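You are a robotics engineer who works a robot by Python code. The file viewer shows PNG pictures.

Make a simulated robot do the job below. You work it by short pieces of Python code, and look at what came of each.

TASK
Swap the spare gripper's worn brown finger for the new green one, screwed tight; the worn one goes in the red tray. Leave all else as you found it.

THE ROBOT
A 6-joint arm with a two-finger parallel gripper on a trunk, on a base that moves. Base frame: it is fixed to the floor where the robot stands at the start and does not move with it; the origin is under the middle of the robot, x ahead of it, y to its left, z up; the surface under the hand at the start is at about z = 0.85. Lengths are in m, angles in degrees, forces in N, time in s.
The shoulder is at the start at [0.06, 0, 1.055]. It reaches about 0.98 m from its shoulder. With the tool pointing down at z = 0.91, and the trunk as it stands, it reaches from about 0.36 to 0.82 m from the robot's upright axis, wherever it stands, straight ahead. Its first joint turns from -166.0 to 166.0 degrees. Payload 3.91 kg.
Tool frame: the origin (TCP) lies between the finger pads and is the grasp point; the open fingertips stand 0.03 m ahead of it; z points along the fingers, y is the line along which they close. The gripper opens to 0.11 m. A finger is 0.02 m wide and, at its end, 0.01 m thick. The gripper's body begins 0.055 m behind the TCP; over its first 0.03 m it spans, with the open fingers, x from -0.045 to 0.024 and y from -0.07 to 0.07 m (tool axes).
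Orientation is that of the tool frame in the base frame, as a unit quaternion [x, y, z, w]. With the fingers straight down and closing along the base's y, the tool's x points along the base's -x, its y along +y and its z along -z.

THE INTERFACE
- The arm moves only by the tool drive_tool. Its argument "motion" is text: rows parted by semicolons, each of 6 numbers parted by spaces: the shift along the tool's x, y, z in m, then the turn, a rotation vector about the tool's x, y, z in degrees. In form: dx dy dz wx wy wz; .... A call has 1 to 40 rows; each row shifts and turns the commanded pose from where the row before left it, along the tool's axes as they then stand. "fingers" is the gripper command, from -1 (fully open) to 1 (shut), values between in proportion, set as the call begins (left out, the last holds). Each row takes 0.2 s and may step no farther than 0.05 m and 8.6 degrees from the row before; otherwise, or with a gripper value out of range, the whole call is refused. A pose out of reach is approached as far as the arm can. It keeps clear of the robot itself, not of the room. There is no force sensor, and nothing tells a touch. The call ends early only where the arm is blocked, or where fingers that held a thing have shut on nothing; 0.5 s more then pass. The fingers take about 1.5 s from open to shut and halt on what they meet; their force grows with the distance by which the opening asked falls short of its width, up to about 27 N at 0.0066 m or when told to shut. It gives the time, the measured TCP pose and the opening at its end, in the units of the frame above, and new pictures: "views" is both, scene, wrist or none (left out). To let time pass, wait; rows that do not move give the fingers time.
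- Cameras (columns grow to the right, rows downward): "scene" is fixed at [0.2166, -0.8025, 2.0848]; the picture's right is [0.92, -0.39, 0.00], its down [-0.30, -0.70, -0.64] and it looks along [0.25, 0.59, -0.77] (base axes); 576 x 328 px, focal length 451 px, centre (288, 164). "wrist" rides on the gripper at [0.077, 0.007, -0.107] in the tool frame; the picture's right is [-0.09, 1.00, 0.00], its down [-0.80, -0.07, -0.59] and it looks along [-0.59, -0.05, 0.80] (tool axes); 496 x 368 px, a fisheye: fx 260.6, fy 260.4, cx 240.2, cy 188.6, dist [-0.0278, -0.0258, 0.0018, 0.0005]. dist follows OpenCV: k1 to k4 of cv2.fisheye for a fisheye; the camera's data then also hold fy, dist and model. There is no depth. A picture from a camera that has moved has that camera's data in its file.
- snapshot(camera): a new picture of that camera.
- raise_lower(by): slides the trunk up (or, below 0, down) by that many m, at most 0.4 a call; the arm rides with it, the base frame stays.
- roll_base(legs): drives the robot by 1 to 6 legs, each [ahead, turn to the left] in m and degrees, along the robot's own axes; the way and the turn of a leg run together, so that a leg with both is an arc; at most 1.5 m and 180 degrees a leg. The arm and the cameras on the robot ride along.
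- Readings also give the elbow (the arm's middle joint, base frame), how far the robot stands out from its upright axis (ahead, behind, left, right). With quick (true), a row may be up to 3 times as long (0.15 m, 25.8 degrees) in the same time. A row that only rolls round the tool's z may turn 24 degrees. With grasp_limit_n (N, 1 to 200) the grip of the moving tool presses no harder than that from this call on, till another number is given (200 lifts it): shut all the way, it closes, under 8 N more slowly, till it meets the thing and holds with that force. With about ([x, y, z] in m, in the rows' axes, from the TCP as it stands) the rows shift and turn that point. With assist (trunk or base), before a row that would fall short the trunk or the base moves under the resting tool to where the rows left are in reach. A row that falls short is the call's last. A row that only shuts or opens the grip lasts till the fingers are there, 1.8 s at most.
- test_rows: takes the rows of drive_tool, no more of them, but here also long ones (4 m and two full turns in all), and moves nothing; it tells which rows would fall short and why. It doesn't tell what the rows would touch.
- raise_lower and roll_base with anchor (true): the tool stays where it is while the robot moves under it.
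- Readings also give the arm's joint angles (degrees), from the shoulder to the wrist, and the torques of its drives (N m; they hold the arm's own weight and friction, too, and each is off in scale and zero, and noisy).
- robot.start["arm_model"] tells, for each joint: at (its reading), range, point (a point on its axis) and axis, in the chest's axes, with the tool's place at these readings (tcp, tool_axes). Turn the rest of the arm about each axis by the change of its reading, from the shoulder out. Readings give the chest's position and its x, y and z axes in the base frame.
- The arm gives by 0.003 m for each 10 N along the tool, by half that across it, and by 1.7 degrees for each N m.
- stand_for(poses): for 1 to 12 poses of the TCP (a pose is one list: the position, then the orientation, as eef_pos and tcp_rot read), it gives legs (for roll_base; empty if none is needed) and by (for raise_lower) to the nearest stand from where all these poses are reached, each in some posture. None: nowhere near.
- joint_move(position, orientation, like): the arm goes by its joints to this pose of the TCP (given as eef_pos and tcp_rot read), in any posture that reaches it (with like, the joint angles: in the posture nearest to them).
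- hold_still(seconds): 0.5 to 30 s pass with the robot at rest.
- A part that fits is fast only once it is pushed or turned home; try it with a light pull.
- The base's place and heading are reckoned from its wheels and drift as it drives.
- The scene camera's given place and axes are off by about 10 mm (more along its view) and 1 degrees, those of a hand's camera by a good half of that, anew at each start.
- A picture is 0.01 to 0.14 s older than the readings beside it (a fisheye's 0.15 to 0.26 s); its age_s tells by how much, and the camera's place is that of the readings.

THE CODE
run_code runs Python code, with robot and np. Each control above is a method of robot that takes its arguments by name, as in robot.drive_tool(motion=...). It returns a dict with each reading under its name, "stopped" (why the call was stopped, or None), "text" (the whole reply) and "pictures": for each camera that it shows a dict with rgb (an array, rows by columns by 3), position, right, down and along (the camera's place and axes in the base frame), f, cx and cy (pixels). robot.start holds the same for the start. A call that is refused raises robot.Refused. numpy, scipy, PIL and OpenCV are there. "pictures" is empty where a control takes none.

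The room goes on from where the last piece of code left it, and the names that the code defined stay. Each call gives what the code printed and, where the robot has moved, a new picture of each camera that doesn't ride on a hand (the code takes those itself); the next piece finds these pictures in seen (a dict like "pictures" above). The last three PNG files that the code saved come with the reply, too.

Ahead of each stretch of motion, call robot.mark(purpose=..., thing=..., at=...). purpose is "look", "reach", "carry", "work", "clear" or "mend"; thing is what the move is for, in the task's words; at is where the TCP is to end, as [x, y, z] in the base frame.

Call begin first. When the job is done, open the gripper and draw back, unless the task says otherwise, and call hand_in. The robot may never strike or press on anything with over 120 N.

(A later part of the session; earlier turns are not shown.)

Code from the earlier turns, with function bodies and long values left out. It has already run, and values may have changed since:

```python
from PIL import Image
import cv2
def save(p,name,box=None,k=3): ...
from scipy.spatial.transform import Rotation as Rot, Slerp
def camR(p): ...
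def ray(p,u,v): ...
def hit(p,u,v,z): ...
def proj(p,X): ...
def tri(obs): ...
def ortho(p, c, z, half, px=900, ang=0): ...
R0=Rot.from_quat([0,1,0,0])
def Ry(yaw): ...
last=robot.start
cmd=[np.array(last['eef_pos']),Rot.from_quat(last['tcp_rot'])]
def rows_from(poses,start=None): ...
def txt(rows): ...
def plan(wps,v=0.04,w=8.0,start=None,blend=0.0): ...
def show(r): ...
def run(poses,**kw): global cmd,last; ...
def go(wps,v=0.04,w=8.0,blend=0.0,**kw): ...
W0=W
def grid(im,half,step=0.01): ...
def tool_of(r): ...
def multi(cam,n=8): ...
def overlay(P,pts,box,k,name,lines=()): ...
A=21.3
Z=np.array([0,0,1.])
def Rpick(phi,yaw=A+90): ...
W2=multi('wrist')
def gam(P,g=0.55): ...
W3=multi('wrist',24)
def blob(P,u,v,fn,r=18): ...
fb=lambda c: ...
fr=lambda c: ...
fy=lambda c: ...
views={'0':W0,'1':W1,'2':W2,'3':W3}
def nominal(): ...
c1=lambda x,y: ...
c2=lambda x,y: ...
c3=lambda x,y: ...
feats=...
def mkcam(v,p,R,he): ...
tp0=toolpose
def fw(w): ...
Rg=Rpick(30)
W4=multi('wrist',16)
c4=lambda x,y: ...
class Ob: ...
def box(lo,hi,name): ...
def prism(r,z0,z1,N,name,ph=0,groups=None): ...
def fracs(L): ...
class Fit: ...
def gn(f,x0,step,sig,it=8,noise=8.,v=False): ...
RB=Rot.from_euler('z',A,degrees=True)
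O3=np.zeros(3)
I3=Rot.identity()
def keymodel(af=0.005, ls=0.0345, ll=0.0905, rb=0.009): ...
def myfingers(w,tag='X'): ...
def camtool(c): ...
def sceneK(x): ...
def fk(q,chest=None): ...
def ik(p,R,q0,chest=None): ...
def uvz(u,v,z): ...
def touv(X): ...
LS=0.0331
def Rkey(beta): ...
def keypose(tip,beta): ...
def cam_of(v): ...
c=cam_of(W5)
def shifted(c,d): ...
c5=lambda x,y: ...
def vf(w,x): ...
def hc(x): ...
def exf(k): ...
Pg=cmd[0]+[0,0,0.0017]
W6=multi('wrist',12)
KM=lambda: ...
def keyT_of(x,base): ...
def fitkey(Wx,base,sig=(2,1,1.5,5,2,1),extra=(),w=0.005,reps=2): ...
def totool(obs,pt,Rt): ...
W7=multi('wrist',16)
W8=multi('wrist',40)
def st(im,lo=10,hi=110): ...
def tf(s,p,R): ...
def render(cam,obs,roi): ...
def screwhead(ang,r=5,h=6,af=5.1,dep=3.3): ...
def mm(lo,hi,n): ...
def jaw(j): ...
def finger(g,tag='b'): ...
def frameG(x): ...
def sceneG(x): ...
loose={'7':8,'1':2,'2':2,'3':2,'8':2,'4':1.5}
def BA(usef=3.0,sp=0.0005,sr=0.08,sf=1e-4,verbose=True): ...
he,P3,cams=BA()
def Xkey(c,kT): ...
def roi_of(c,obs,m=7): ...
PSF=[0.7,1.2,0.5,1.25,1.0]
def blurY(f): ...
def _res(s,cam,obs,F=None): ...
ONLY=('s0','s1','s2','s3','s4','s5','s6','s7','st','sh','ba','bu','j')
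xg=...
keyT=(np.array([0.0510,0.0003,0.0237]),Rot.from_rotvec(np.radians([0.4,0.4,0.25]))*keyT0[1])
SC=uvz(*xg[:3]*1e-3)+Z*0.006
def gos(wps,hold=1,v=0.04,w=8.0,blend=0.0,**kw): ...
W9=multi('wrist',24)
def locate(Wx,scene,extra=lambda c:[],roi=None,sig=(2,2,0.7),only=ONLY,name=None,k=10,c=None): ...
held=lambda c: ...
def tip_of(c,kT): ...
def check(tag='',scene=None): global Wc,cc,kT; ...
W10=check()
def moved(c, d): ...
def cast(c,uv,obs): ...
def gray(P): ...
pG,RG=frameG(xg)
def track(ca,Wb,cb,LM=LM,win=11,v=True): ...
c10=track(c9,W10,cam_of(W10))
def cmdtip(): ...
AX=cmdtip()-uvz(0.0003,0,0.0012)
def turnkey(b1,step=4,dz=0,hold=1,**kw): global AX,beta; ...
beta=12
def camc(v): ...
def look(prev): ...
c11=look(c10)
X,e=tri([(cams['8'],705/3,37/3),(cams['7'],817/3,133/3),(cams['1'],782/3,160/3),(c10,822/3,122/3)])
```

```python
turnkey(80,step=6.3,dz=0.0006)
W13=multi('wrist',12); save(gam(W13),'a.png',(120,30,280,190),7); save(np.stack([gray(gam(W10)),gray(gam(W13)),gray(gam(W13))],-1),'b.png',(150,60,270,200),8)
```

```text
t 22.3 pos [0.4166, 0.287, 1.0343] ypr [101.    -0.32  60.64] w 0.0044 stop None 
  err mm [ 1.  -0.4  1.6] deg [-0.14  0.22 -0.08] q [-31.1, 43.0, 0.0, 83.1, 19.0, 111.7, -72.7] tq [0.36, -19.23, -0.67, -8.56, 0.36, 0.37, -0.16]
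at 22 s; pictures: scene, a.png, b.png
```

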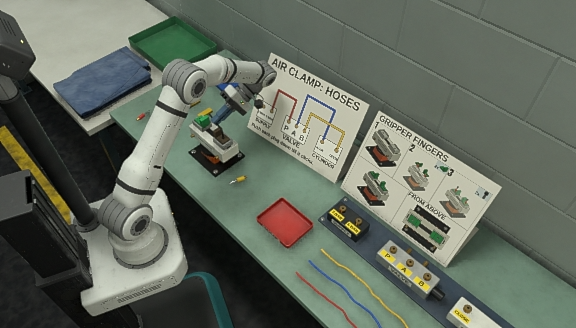

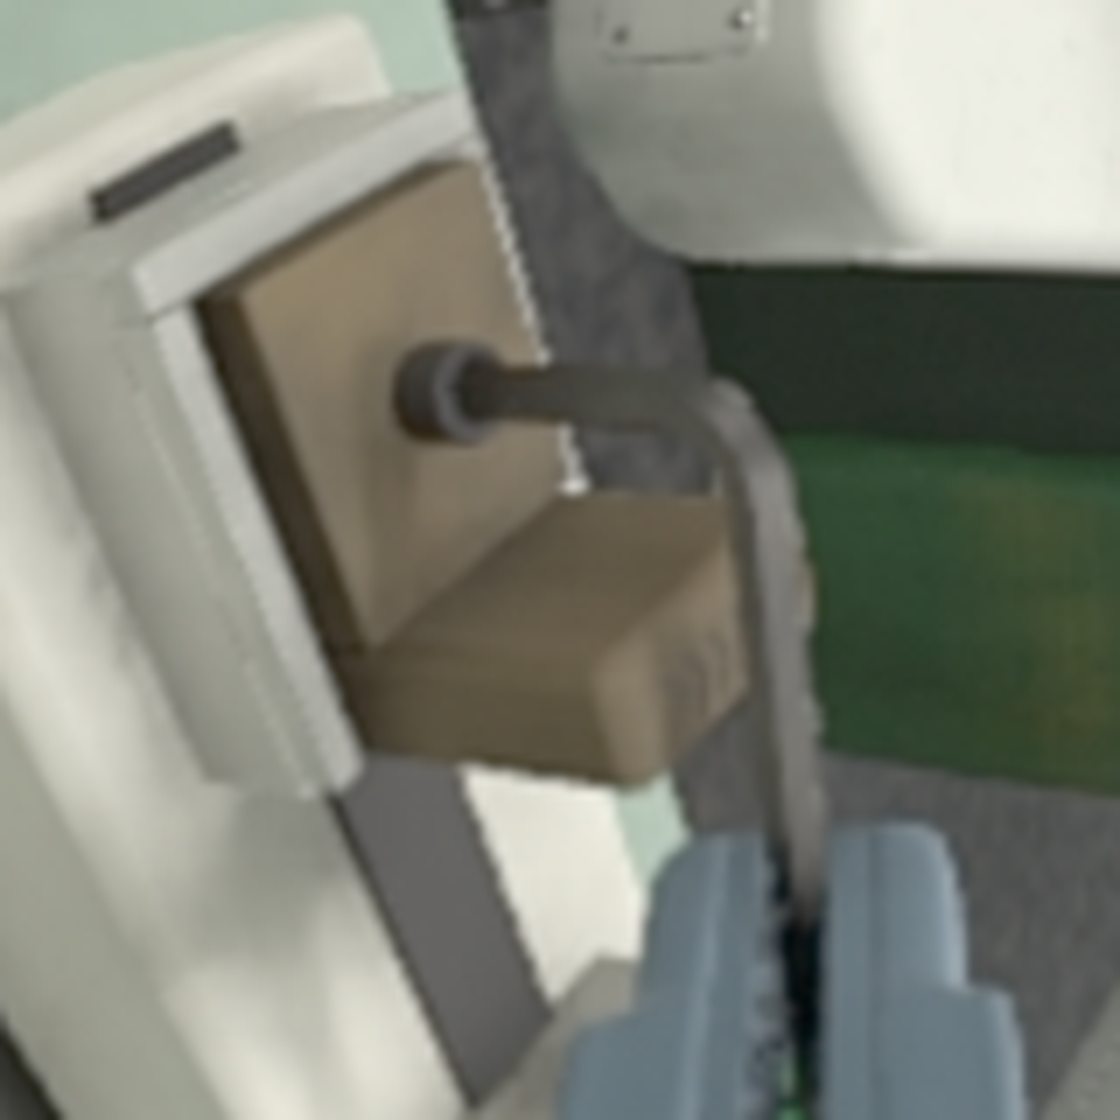

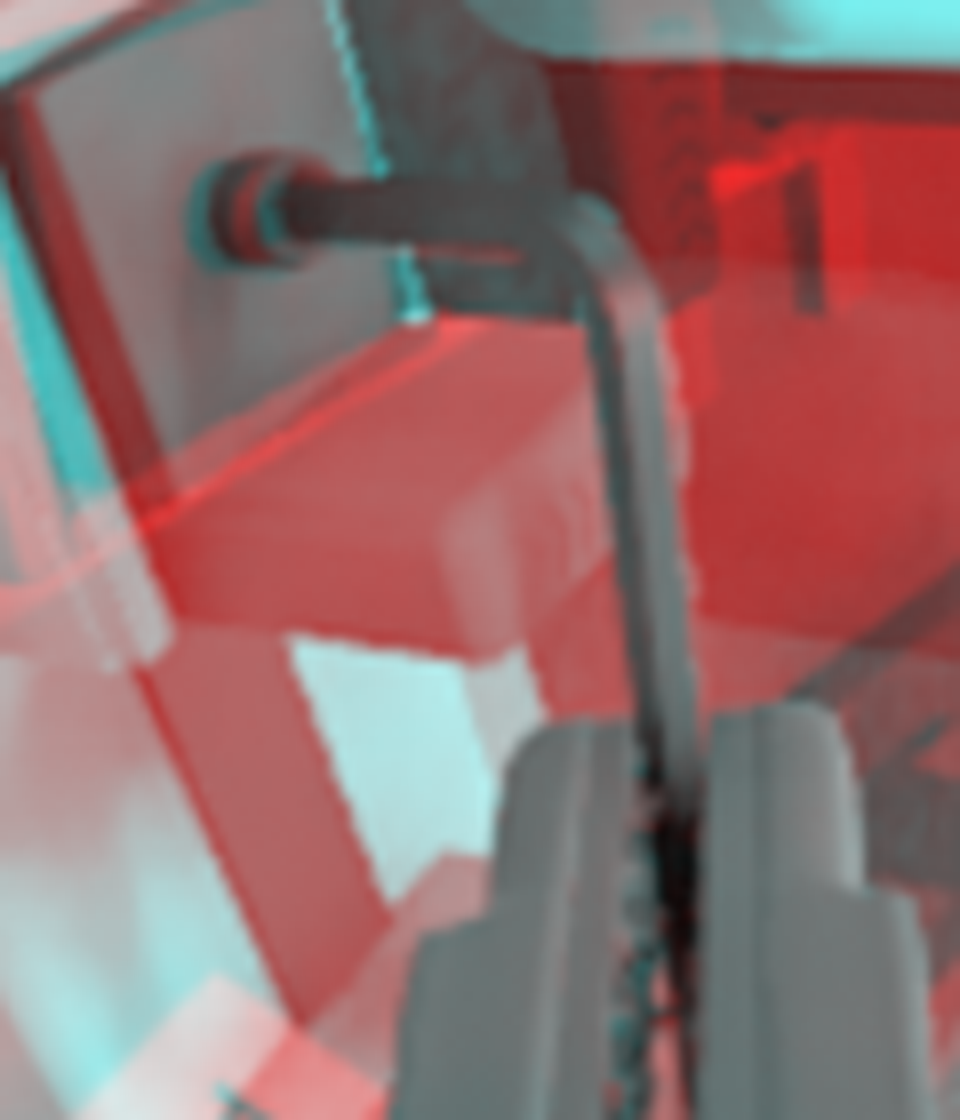

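```python
robot.mark(purpose='carry',thing='hex key',at=Pg.tolist())
gos([(cmd[0]+Z*0.025,None)],v=0.008)
W14=multi('wrist',24); save(gam(W14),'b.png',(120,30,280,190),7)
def fitcam(Wx,c,scene,extra=lambda c:[],roi=None,only=ONLY,sig=(1.5,1.5,1,.3,.3,.3),name=None,k=8):
    d=np.zeros(6); keep=list(PSF)
    for sg,cell,band in((1.6,200,6),(0,12,3),(0,12,3)):
        I=dict(Wx)
        if sg: I['rgb']=cv2.GaussianBlur(Wx['rgb'],(0,0),sg); PSF[0]=np.hypot(keep[0],sg); PSF[3]=np.hypot(keep[3],sg)
        c1=moved(c,d); F=Fit(I,c1,scene+extra(c1),roi=roi or roi_of(c1,scene[:-2]),only=only,cell=cell,band=band); d0=d.copy()
        def f(e): cc=moved(c,e); return F.res(cc,scene+extra(cc))
        x=d0.copy(); st_=np.array([.3,.3,.3,.3,.3,.3]); sg_=np.array(sig,float)
        for it in range(5):
            r=f(x); w=1/np.sqrt(1+(r/8)**2)/25
            if it%2==0: J0=np.stack([(f(x+np.eye(6)[i]*st_[i])-f(x-np.eye(6)[i]*st_[i]))/(2*st_[i]) for i in range(6)],-1)
            J=J0*w[:,None]; x=x-1.4*np.linalg.solve(J.T@J+np.diag(sg_**-2),J.T@(r*w)+x/sg_**2)
        d=x; r=f(d); PSF[:]=keep
    if name: Image.fromarray(F.pic(k)).save(name)
    print('fitcam',d.round(2),r.std().round(2)); return moved(c,d)
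c14=fitcam(W14,camc(W14),sceneG(xg),held,name='a.png')
def sockang(c,top,extra=[],af=5.8):
    ob=lambda a:[screwhead(a,af=af,dep=3).tf(top,RB)]+extra
    F=Fit(c,c,ob(0),roi=roi_of(c,ob(0)[:1]),only=('sh',),cell=100,band=2)
    angs=np.arange(-30,30,3); r=[]
    for a in angs:
        r.append(min(F.res(shifted(c,[dx,dy,0]),ob(a)).std() for dx in(-.3,0,.3) for dy in(-.3,0,.3)))
    print(dict(zip(angs.tolist(),np.round(r,2).tolist()))); return angs[int(np.argmin(r))]
print(sockang(c14,SC+Z*0.0002),sockang(cams['8'],SC))
Image.fromarray(np.hstack([st(ortho(c,SC,SC[2],0.01,500,A),5,80) for c in (cams['8'],c14)])).save('c.png')
kT,F=fitkey(W14,keyT,sig=(1,.3,1,3,2,1),extra=totool(sceneG(xg),*camtool(c14)))
```

```text
t 23.6 pos [0.4158, 0.2881, 1.058] ypr [100.91  -0.44  60.41] w 0.0044 stop None 
  err mm [0.2 0.7 0.3] deg [ 0.02  0.01 -0.16] q [-31.1, 41.1, 0.0, 82.4, 19.4, 114.0, -71.9] tq [0.82, -20.33, -0.82, -8.76, 0.34, 1.15, -0.03]
fitcam [-1.13 -0.51 -2.06  0.28 -0.75 -0.23] 11.61
{-30: 5.89, -27: 5.86, -24: 5.68, -21: 5.58, -18: 5.54, -15: 5.46, -12: 5.49, -9: 5.52, -6: 5.55, -3: 5.56, 0: 5.6, 3: 5.67, 6: 5.75, 9: 5.77, 12: 5.8, 15: 5.84, 18: 5.89, 21: 5.91, 24: 5.92, 27: 5.91}
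{-30: 2.48, -27: 2.43, -24: 2.4, -21: 2.32, -18: 2.29, -15: 2.25, -12: 2.2, -9: 2.2, -6: 2.25, -3: 2.31, 0: 2.43, 3: 2.49, 6: 2.49, 9: 2.53, 12: 2.54, 15: 2.56, 18: 2.55, 21: 2.55, 24: 2.52, 27: 2.5}
-15 -9
key fit [ 0.1855  0.2475 -0.9128 -3.7416 -0.0666  0.0949] [0.0963 0.0573 0.2079 0.1869 0.2956 0.1507] 7.169227938408234
at 24 s; pictures: scene, b.png, a.png, c.png
```

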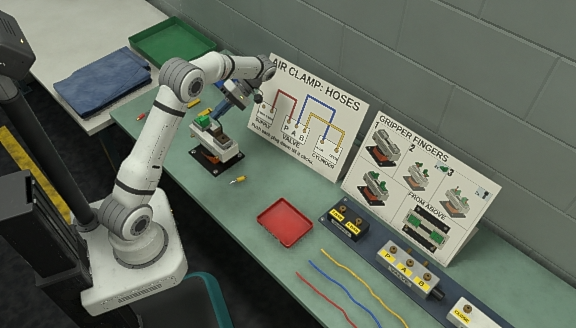

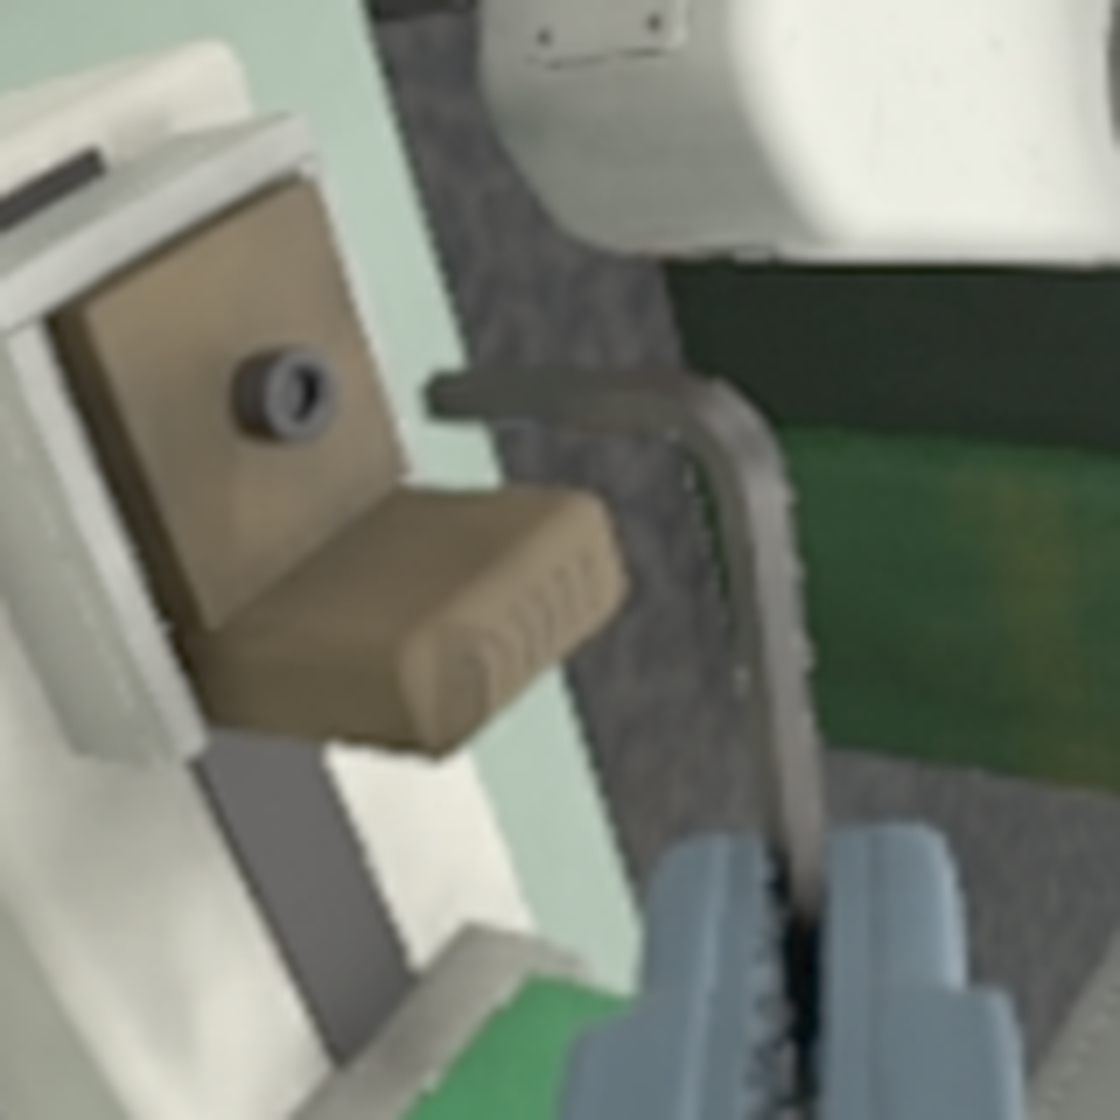

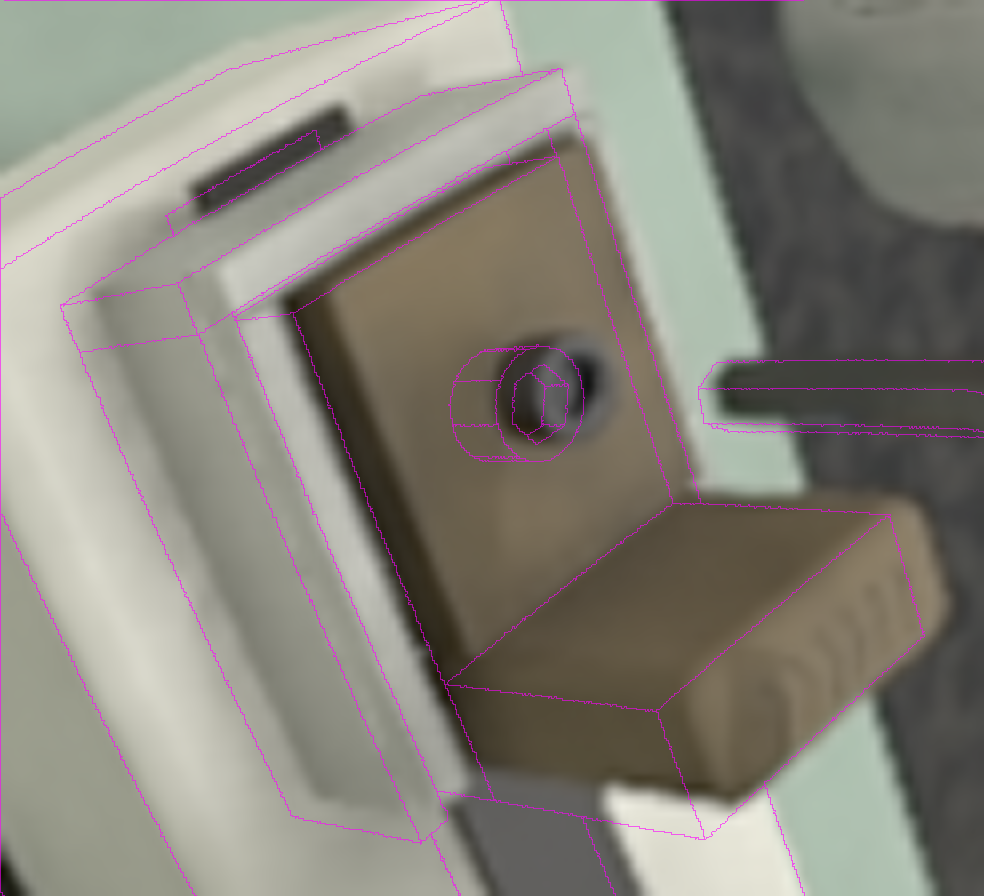

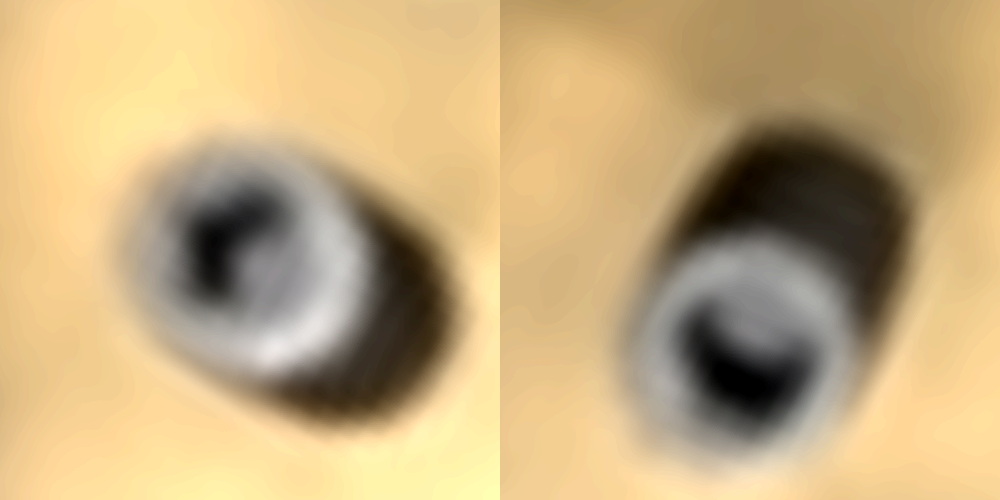

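```python
views['14']=W14; views['10']=W10; views['9']=W9
ds=np.array([np.r_[(tp0(v)[0]-v['cmd'][0]),(v['tool'][0]-v['cmd'][0])]*1e3 for v in (W2,W3,W4,W6,W7,W8,W9,W14)]); print(ds.round(1),ds.mean(0),ds.std(0))
BIAS=np.array([0.0009,0.0001,0.0001])
def toolpose(v):
    L=[tp0(v),v['tool']]
    if 'cmd' in v and np.linalg.norm(v['tool'][0]-v['cmd'][0])<0.003: L+=[(v['cmd'][0]+BIAS,v['cmd'][1])]*2
    return np.mean([a for a,b in L],0),Rot.concatenate([b for a,b in L]).mean()
def cam_of(v): return mkcam(v,*toolpose(v),he)
q=lambda x,y:(120+x/7,30+y/7); q10=lambda x,y:(140+x/9,45+y/9)
feats['fi1']={'7':(110+848/12,20+228/12),'8':(85+708/10,35+190/10),'10':q10(472,103),'9':(140+655/14,55+58/14),'14':q(408,480)}
feats['fi2']={'7':(110+820/12,20+655/12),'8':(85+843/10,35+523/10),'14':q(215,632)}
feats['fo1'].update({'14':q(308,178),'10':q10(105,235),'9':(140+95/14,55+252/14)}); feats['fo2'].update({'14':q(85,316),'10':q10(215,680),'9':(140+258/14,55+915/14)}); feats['fo2'].pop('1')
feats['screw'].update({'14':q(298,393),'10':q10(395,378),'9':(140+533/14,55+462/14)})
feats['cardc']['10']=(532/3,543/3); feats['bolt']['10']=(219.5/3,132/3); feats['yel']['10']=blob(W10,29/3,381/3,fy,22) if False else (29/3,381/3)
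for n in('cardc','bolt','yel'):
    a=np.array([[feats[n]['10']]],np.float32)-.5; b,_,_=cv2.calcOpticalFlowPyrLK(gray(W10),gray(W9),a,None,winSize=(21,21) if n!='yel' else (15,41),maxLevel=1); feats[n]['9']=tuple(b[0,0]+.5)
loose.update({'10':1.5})
he,P3,cams=BA(); CT=mkcam(W0,O3,I3,he)
for n in('screw','fo1','fo2','fi1','fi2','cardc','mark'): print(n,touv(P3[n])*1e3)
```

```text
[[ 1.9  0.7 -0.2  0.3  0.8  0.1]
 [ 2.3 -0.1  0.5  1.5  0.6  0.4]
 [ 1.5  0.4  0.6  0.   0.9 -0.9]
 [ 1.5  0.2  0.   0.7  1.3  0.1]
 [ 2.  -0.7  1.   0.7 -0.9  0.4]
 [ 2.2 -0.8 -0.2  1.6 -0.8  0.9]
 [ 1.7 -0.1 -0.4  0.7  0.1 -0.5]
 [ 1.2  0.8  0.1  0.2  0.7  0.3]] [1.781  0.0394 0.1899 0.7247 0.3511 0.11  ] [0.3391 0.543  0.4475 0.5377 0.7531 0.5178]
0 rms 0.24 []
1 rms 0.21 []
2 rms 0.24 [('r1b', array([0.3, 0.7])), ('mark', array([0.7, 0.4]))]
3 rms 0.17 []
4 rms 0.14 []
5 rms 0.16 []
7 rms 0.22 [('fi2', array([ 0. , -0.8]))]
8 rms 0.28 [('fo2', array([ 0.8, -0.3]))]
14 rms 0.19 []
10 rms 0.21 []
9 rms 0.2 []
he mm [ 8.2465  5.2551 -9.9749] deg [0.2649 0.1239 0.3674] cost 77.85284499200071
[[ 0.3   0.62  0.44  0.07  0.03  0.01]
 [-0.04 -0.42 -0.35 -0.13 -0.01  0.05]
 [-0.26  0.04  0.16  0.06 -0.13 -0.13]
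 [ 0.82  0.31 -0.37 -0.06 -0.11 -0.05]
 [ 0.75 -0.69  1.06  0.02  0.13 -0.15]
 [-0.96  0.29 -0.06  0.02  0.02 -0.01]
 [-1.52  4.22  0.22 -0.53 -0.48  0.82]
 [ 0.43  0.35 -0.5   0.03 -0.12  0.15]
 [ 1.4  -0.29 -1.16  0.   -0.02  0.  ]
 [-0.48 -0.47  0.15  0.01 -0.05 -0.02]
 [-0.98 -0.19  0.22 -0.01  0.   -0.03]]
screw [462.1502  69.5958 992.2195]
fo1 [446.3234  52.2518 986.1597]
fo2 [477.8781  52.2081 986.6822]
fi1 [446.6271  88.3232 986.6447]
fi2 [477.5125  88.1051 986.6061]
cardc [631.9646 158.972  855.9616]
mark [548.8845 371.7036 865.2249]
at 24 s; pictures: none, as the robot has not moved
```

```python
SC=P3['screw'].copy()
Rm=Slerp([0,1],Rot.concatenate([cmd[1],Rg]))
wps=[(uvz(0.52,0.20,1.085),Rm(0.3)),(uvz(0.535,0.365,1.0),Rm(0.75)),(Pg+Z*0.02,Rg)]
ps=plan(wps,v=0.04,w=8,blend=0.7); print(robot.test_rows(motion=txt(rows_from(ps)))['text'])
run(ps+[(Pg+Z*z,Rg) for z in(0.012,0.006,0.003,0.001,0.001)])
W15=multi('wrist',12)
save(np.stack([gray(gam(W6)),gray(gam(W15)),gray(gam(W15))],-1),'b.png',(150,60,280,220),7)
```

```text
every row is in reach
t 27.3 pos [0.3648, 0.5482, 0.8831] ypr [111.08   0.34 -30.03] w 0.0044 stop None 
  err mm [ 1.3  0.4 -0.7] deg [-0.31 -0.15 -0.22] q [-67.9, 41.6, 0.0, 100.1, -53.9, 27.0, 3.3] tq [0.56, -20.1, -0.62, -8.29, -0.14, 0.05, -0.05]
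at 27 s; pictures: scene, b.png
```

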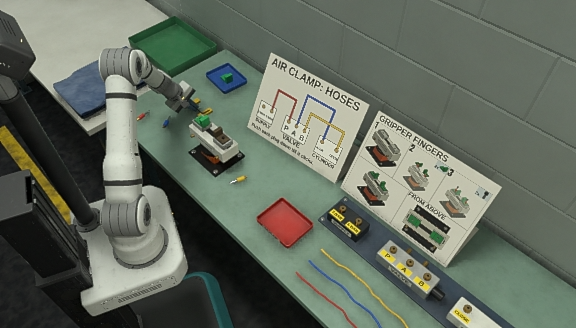

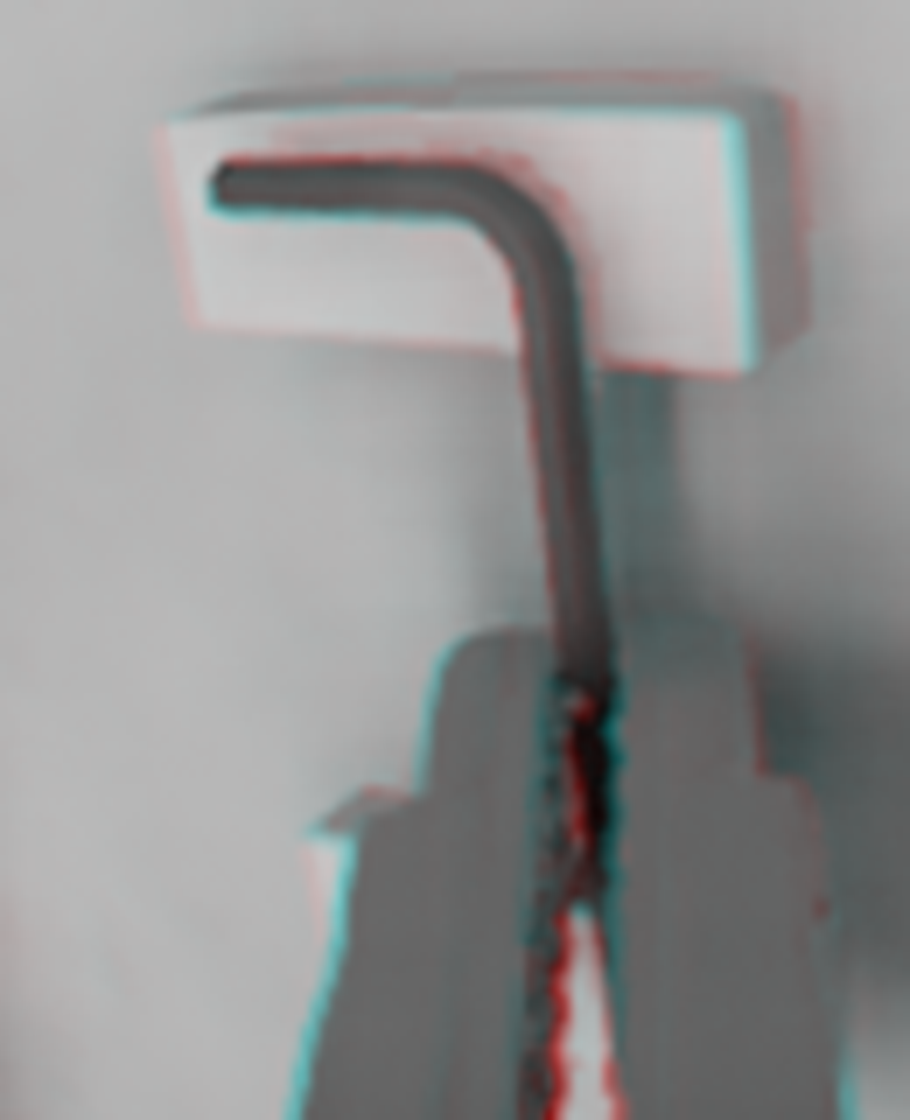

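```python
def on_x(uv,x=0.0096):
    d=ray(CT,*uv); o=CT['position']; return (o+d*(x-o[0])/d[0])*1e3
for xy in [(290,138),(240,155),(205,230),(180,335),(105,355),(55,510),(0,650),(930,87),(965,105),(990,190),(1010,275),(1078,280),(1120,440),(1205,715)]:
    X=on_x((160+xy[0]/8,135+xy[1]/8)); print(xy,'thick',round(abs(X[1])-18.9,1),'from tip',round(30-X[2],1))
robot.mark(purpose='clear',thing='hex key',at=(Pg-Rg.apply([0,0,0.035])).tolist())
run([(Pg+Z*0.0008,Rg),(Pg+Z*0.0012,Rg),(Pg+Z*0.002,Rg)],fingers=fw(0.0125))
if last['gripper_width']>0.011:
    gos([(Pg+Z*0.001-Rg.apply([0,0,0.035]),Rg)],v=0.018,hold=0)
    W16=multi('wrist',8); save(gam(W16),'b.png',(150,50,300,220),6)
```

```text
(290, 138) thick 5.5 from tip 0.0
(240, 155) thick 9.3 from tip 2.1
(205, 230) thick 10.1 from tip 13.7
(180, 335) thick 9.2 from tip 28.1
(105, 355) thick 14.4 from tip 29.8
(55, 510) thick 13.9 from tip 47.1
(0, 650) thick 14.4 from tip 60.3
(930, 87) thick 8.0 from tip 0.4
(965, 105) thick 10.3 from tip 3.8
(990, 190) thick 10.5 from tip 17.1
(1010, 275) thick 10.2 from tip 28.6
(1078, 280) thick 14.7 from tip 29.8
(1120, 440) thick 14.3 from tip 47.8
(1205, 715) thick 14.7 from tip 71.6
t 28.6 pos [0.3647, 0.5483, 0.8836] ypr [111.08   0.34 -30.03] w 0.0122 stop None 
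  err mm [ 1.2  0.5 -1.2] deg [-0.31 -0.15 -0.22] q [-67.9, 41.6, 0.0, 100.1, -53.8, 27.1, 3.1] tq [0.6, -20.51, -0.48, -8.05, -0.13, 0.11, -0.04]
t 29.4 pos [0.349, 0.5425, 0.9145] ypr [111.1    0.25 -29.96] w 0.0122 stop None 
  err mm [1.8 1.1 0.4] deg [-0.25 -0.06 -0.2 ] q [-69.2, 37.3, 0.0, 102.5, -51.1, 28.8, 1.2] tq [0.6, -18.67, -0.79, -8.65, -0.12, 0.12, -0.06]
at 29 s; pictures: scene, b.png
```

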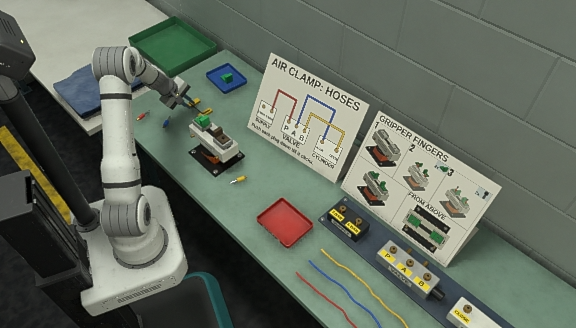

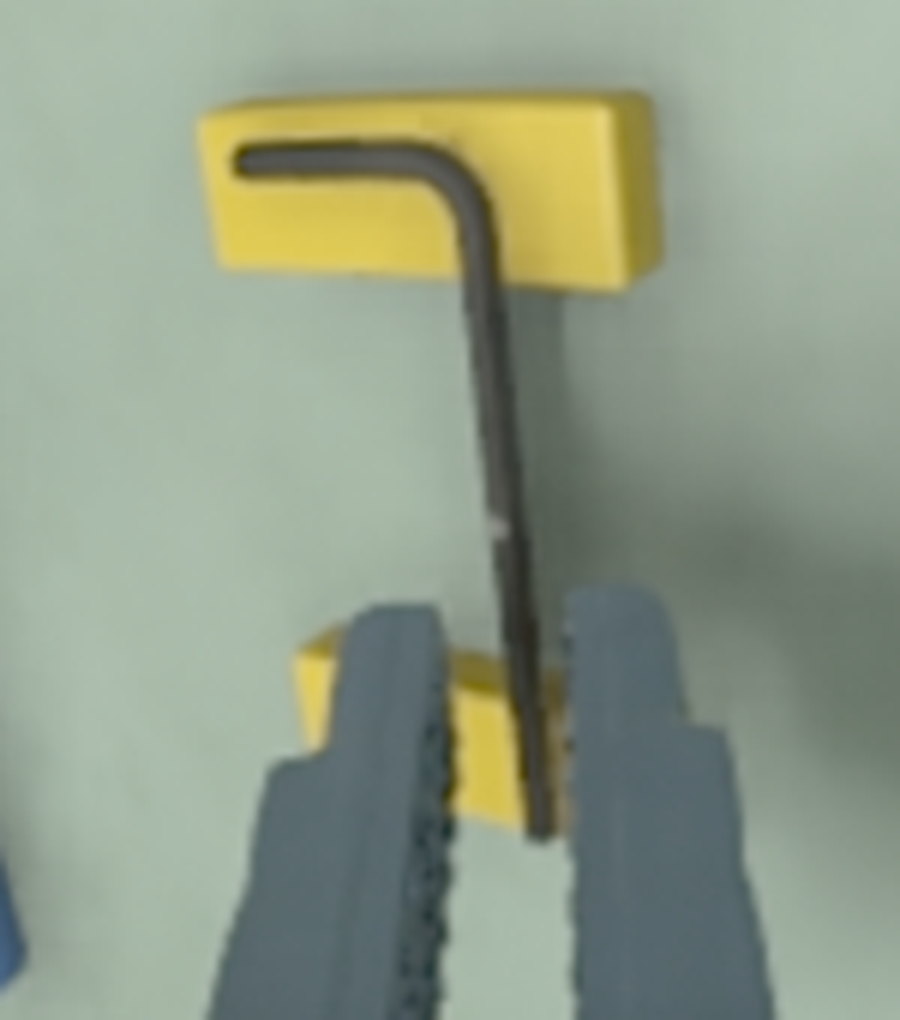

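```python
xg[:3]=[462.15,69.65,986.4]; pG,RG=frameG(xg); ZF=0.9864
AXS=np.r_[pG[:2],0]-BIAS*[1,1,0]
def over(h,yaw): return AXS+Z*(ZF+0.030+h),Ry(yaw)
def ease(n):
    st=np.ones(n)
    if n>3: st[0]=st[-1]=0.5
    return np.cumsum(st)/st.sum()
Y0=-92
pa=uvz(0.52,0.33,1.04)
ps=plan([(pa,Ry(A+90))],v=0.045,w=8.4)
pb=over(0.04,Y0)[0]
for s in ease(10):
    p=pa+(pb-pa)*s; p[2]=pa[2]+(pb[2]-pa[2])*s+0.022*np.sin(np.pi*s); ps.append((p,Ry(A+90+(Y0-A-90)*s)))
ps.append(ps[-1])
print(robot.test_rows(motion=txt(rows_from(ps)))['text'])
robot.mark(purpose='reach',thing='screw of the worn brown finger',at=over(0.001,Y0)[0].tolist())
run(ps,fingers=fw(0.016))
W17=multi('wrist',16); c=cam_of(W17)
mine=lambda w,tag='m':(lambda c:[b.tf(*camtool(c)) for b in myfingers(w+0.001,tag)])
F=Fit(W17,c,sceneG(xg),roi=roi_of(c,sceneG(xg)[:-2])); F.res(c,sceneG(xg)+mine(0.016)(c)); Image.fromarray(F.pic(9)).save('a.png'); save(W17,'b.png',None,2.5)
```

```text
every row is in reach
Traceback (most recent call last):
  File "code36", line 18, in <module>
    run(ps,fingers=fw(0.016))
    ~~~^^^^^^^^^^^^^^^^^^^^^^
  File "code5", line 36, in run
    last=robot.drive_tool(motion=txt(rows[i:i+40]),**kw)
Refused: row 6 steps farther than a row can; nothing moved
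at 29 s; pictures: scene
```

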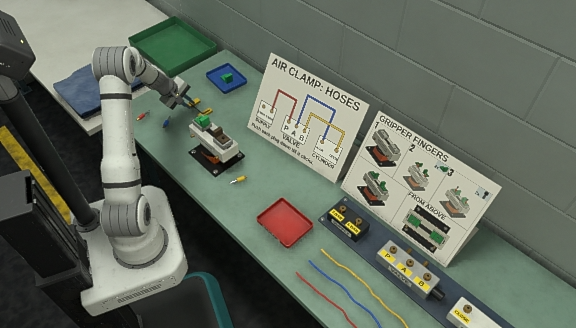

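```python
ps=plan([(uvz(0.52,0.33,1.02),Ry(65)),(uvz(0.49,0.20,1.075),Ry(-10)),over(0.04,Y0)],v=0.045,w=8.5,blend=2.0); ps.append(ps[-1]); print(len(ps))
run(ps,fingers=fw(0.016))
W17=multi('wrist',16); c=cam_of(W17)
mine=lambda w,tag='m':(lambda c:[b.tf(*camtool(c)) for b in myfingers(w+0.001,tag)])
F=Fit(W17,c,sceneG(xg),roi=roi_of(c,sceneG(xg)[:-2])); F.res(c,sceneG(xg)+mine(0.016)(c)); Image.fromarray(F.pic(9)).save('a.png'); save(W17,'b.png',None,2.5)
```

```text
27
t 35.3 pos [0.4069, 0.2334, 1.0568] ypr [-91.94   0.08  -0.08] w 0.0164 stop None 
  err mm [2.5 0.7 0.4] deg [0.08 0.08 0.06] q [-34.0, 8.0, 0.0, 117.5, 0.1, 54.4, 125.9] tq [0.06, -11.64, -0.87, -9.02, 0.1, 0.06, -0.02]
at 35 s; pictures: scene, a.png, b.png
```

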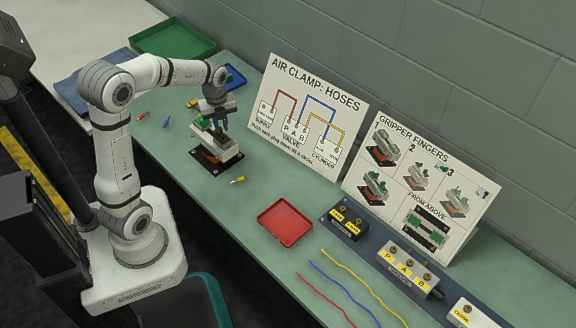

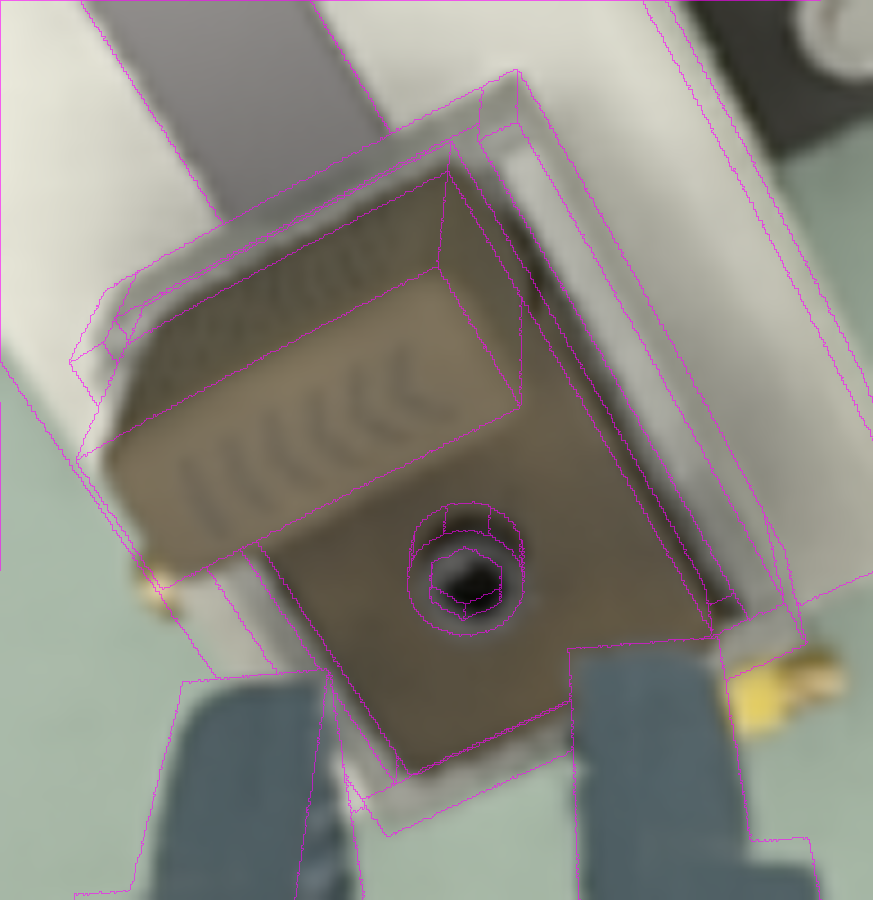

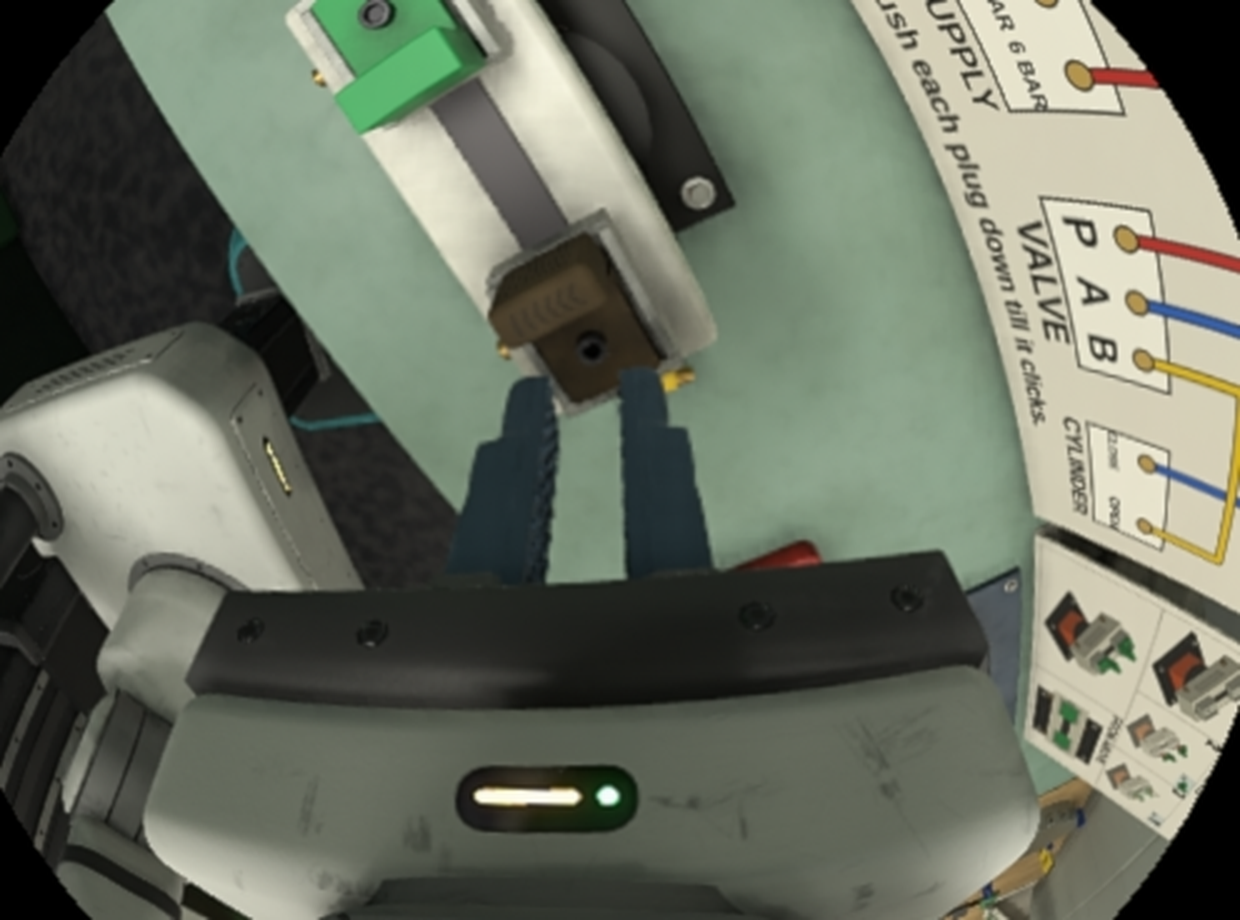

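```python
views['17']=W17; q=lambda x,y:(F.roi[0]+x/9,F.roi[1]+y/9)
feats['screw']['17']=q(470,588); feats['fo1']['17']=q(410,784)
feats['cP']['17']=blob(W17,1126/2.5,238/2.5,fy,10); feats['cA']['17']=blob(W17,1136/2.5,302/2.5,fy,10); feats['c6bar']['17']=blob(W17,1079/2.5,76/2.5,fy,12)
he,P3,cams=BA(); CT=mkcam(W0,O3,I3,he)
for n in('screw','fo1','fo2','fi1','fi2','mark'): print(n,touv(P3[n])*1e3)
pt,Rt=camtool(cams['17']); print('tool axis - screw (base mm)',(pt+Rt.apply([0,0,0.03])-P3['screw'])*1e3)
```

```text
0 rms 0.25 []
1 rms 0.21 []
2 rms 0.24 [('r1b', array([0.3, 0.8])), ('mark', array([0.7, 0.4]))]
3 rms 0.17 []
4 rms 0.14 []
5 rms 0.16 []
7 rms 0.23 [('fi2', array([ 0. , -0.8]))]
8 rms 0.28 [('fo2', array([ 0.8, -0.3]))]
14 rms 0.2 []
10 rms 0.2 []
9 rms 0.2 []
17 rms 0.12 []
he mm [  8.1631   5.2715 -10.0463] deg [0.2631 0.1605 0.3807] cost 79.63987906010988
[[ 0.37  0.61  0.45  0.06  0.03  0.01]
 [ 0.18 -0.61 -0.32 -0.11  0.    0.08]
 [-0.33 -0.02  0.27  0.07 -0.14 -0.15]
 [ 0.77  0.27 -0.35 -0.06 -0.1  -0.06]
 [ 0.68 -0.76  1.06  0.02  0.13 -0.15]
 [-1.01  0.22 -0.08  0.02  0.02 -0.01]
 [-1.39  4.14  0.15 -0.51 -0.48  0.83]
 [ 0.56  0.35 -0.49  0.02 -0.12  0.15]
 [ 1.34 -0.42 -1.08 -0.   -0.02  0.  ]
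 [-0.41 -0.47  0.19  0.01 -0.05 -0.03]
 [-0.9  -0.19  0.25 -0.01  0.   -0.03]
 [-0.12  0.29 -0.09  0.01 -0.01 -0.01]]
screw [462.1814  69.4055 992.4124]
fo1 [446.3208  52.0479 986.4274]
fo2 [477.8635  52.0386 986.888 ]
fi1 [446.639   88.1075 986.8617]
fi2 [477.4933  87.9035 986.8051]
mark [548.8204 371.6634 865.1858]
tool axis - screw (base mm) [ 0.3527  0.9036 34.2584]
at 35 s; pictures: none, as the robot has not moved
```

```python
SC=P3['screw'].copy(); AXS=AXS-np.array([0.00035,0.0009,0])
gos([over(0.0012,Y0)],v=0.013)
W18=multi('wrist',16)
def headfit(Wx,w,ztop,name='a.png',x0=(0,0),shank=0):
    # head in the tool frame; ztop = tool z of its top face
    def ob(x): return [screwhead(x[2],af=5.6,dep=3).tf(np.array([x[0]*1e-3,x[1]*1e-3,ztop]),R0)]
    box_=(215,145,262,195); k=20
    im=Image.fromarray(st(Wx['rgb'],0,90)).crop(box_); im=np.array(im.resize((im.width*k,im.height*k),Image.BICUBIC))
    a=np.linspace(0,2*np.pi,40)
    for z,col in((ztop,(255,0,255)),(ztop+0.006,(0,255,255))):
        for u,v in proj(CT,np.c_[x0[0]*1e-3+.005*np.cos(a),x0[1]*1e-3+.005*np.sin(a),z+0*a]): cv2.circle(im,(int((u-box_[0])*k),int((v-box_[1])*k)),2,col,-1)
    u,v=proj(CT,[x0[0]*1e-3,x0[1]*1e-3,ztop]); cv2.circle(im,(int((u-box_[0])*k),int((v-box_[1])*k)),3,(255,0,0),-1)
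    if name: Image.fromarray(im).save(name)
    return im
headfit(W18,0.016,0.0252); save(gam(W18),'b.png',(170,100,310,230),7)
```

```text
t 36.7 pos [0.404, 0.2323, 1.0184] ypr [-91.94   0.08  -0.08] w 0.0164 stop None 
  err mm [-0.   0.5  0.8] deg [0.08 0.08 0.06] q [-33.9, 11.0, 0.0, 120.5, 0.1, 48.4, 125.8] tq [0.15, -10.96, -0.44, -8.87, 0.11, -0.11, 0.04]
at 37 s; pictures: scene, a.png, b.png
```

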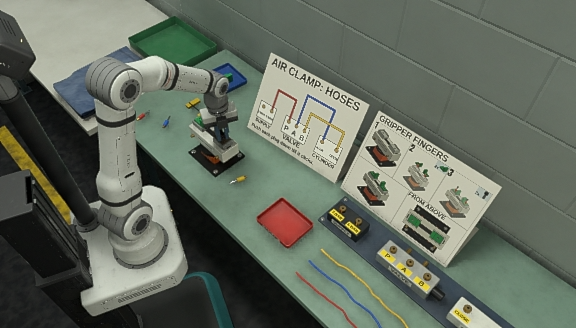

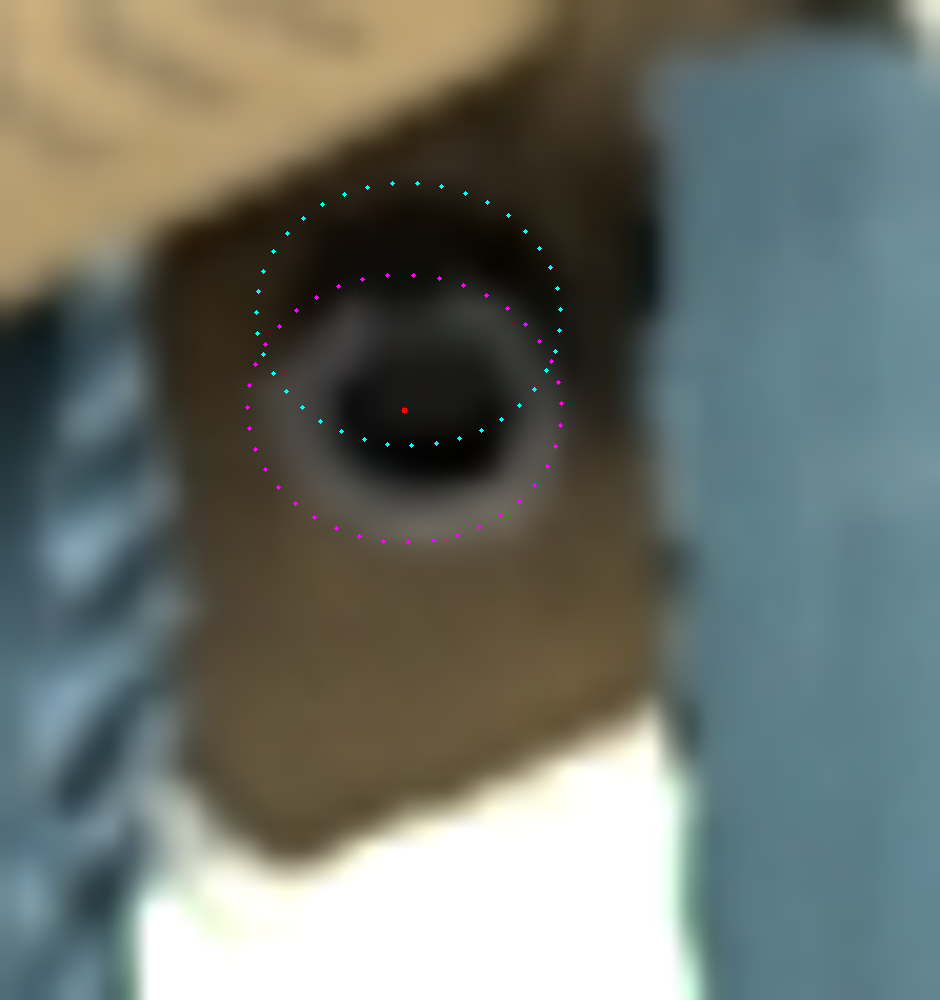

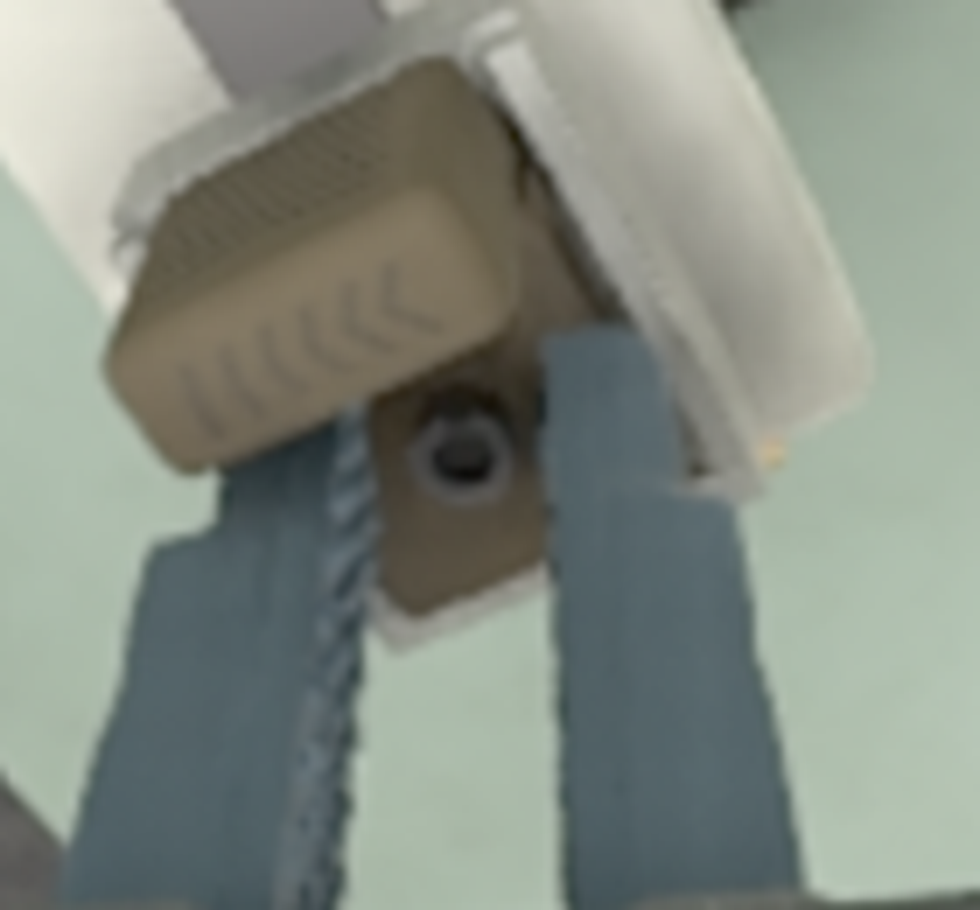

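```python
AXS=AXS+cmd[1].apply([0,0.00025,0])
robot.mark(purpose='work',thing='screw of the worn brown finger',at=over(0.0012,Y0)[0].tolist())
run([over(0.0012,Y0)]*2,fingers=1)
W19=multi('wrist',12)
def roll(y0,y1,step=23.9,hold=0):
    n=int(np.ceil(abs(y1-y0)/step)); ps=[(cmd[0].copy(),Ry(y0+(y1-y0)*i/n)) for i in range(1,n+1)]; return ps+[ps[-1]]*hold
if 0.007<last['gripper_width']<0.0115:
    run(roll(Y0,Y0+90,15,1)); W20=multi('wrist',12)
    Image.fromarray(np.hstack([headfit(W19,0,0.0252,None),headfit(W20,0,0.0252,None)])).save('a.png'); save(gam(W20),'b.png',(170,100,310,230),7)
```

```text
t 37.7 pos [0.4044, 0.2324, 1.0179] ypr [-91.94   0.08  -0.08] w 0.0087 stop None 
  err mm [0.1 0.6 0.3] deg [0.08 0.08 0.06] q [-33.9, 11.1, 0.0, 120.5, 0.1, 48.3, 125.9] tq [0.46, -11.56, -0.98, -8.58, 0.19, 0.19, 0.01]
t 39.3 pos [0.4044, 0.2322, 1.0182] ypr [-1.83  0.12  0.23] w 0.0087 stop None 
  err mm [0.1 0.4 0.6] deg [0.23 0.11 0.17] q [-33.8, 11.0, 0.0, 120.5, 0.4, 48.4, 35.4] tq [1.7, -11.81, -0.64, -7.41, -0.2, 0.37, -0.06]
at 39 s; pictures: scene, a.png, b.png
```

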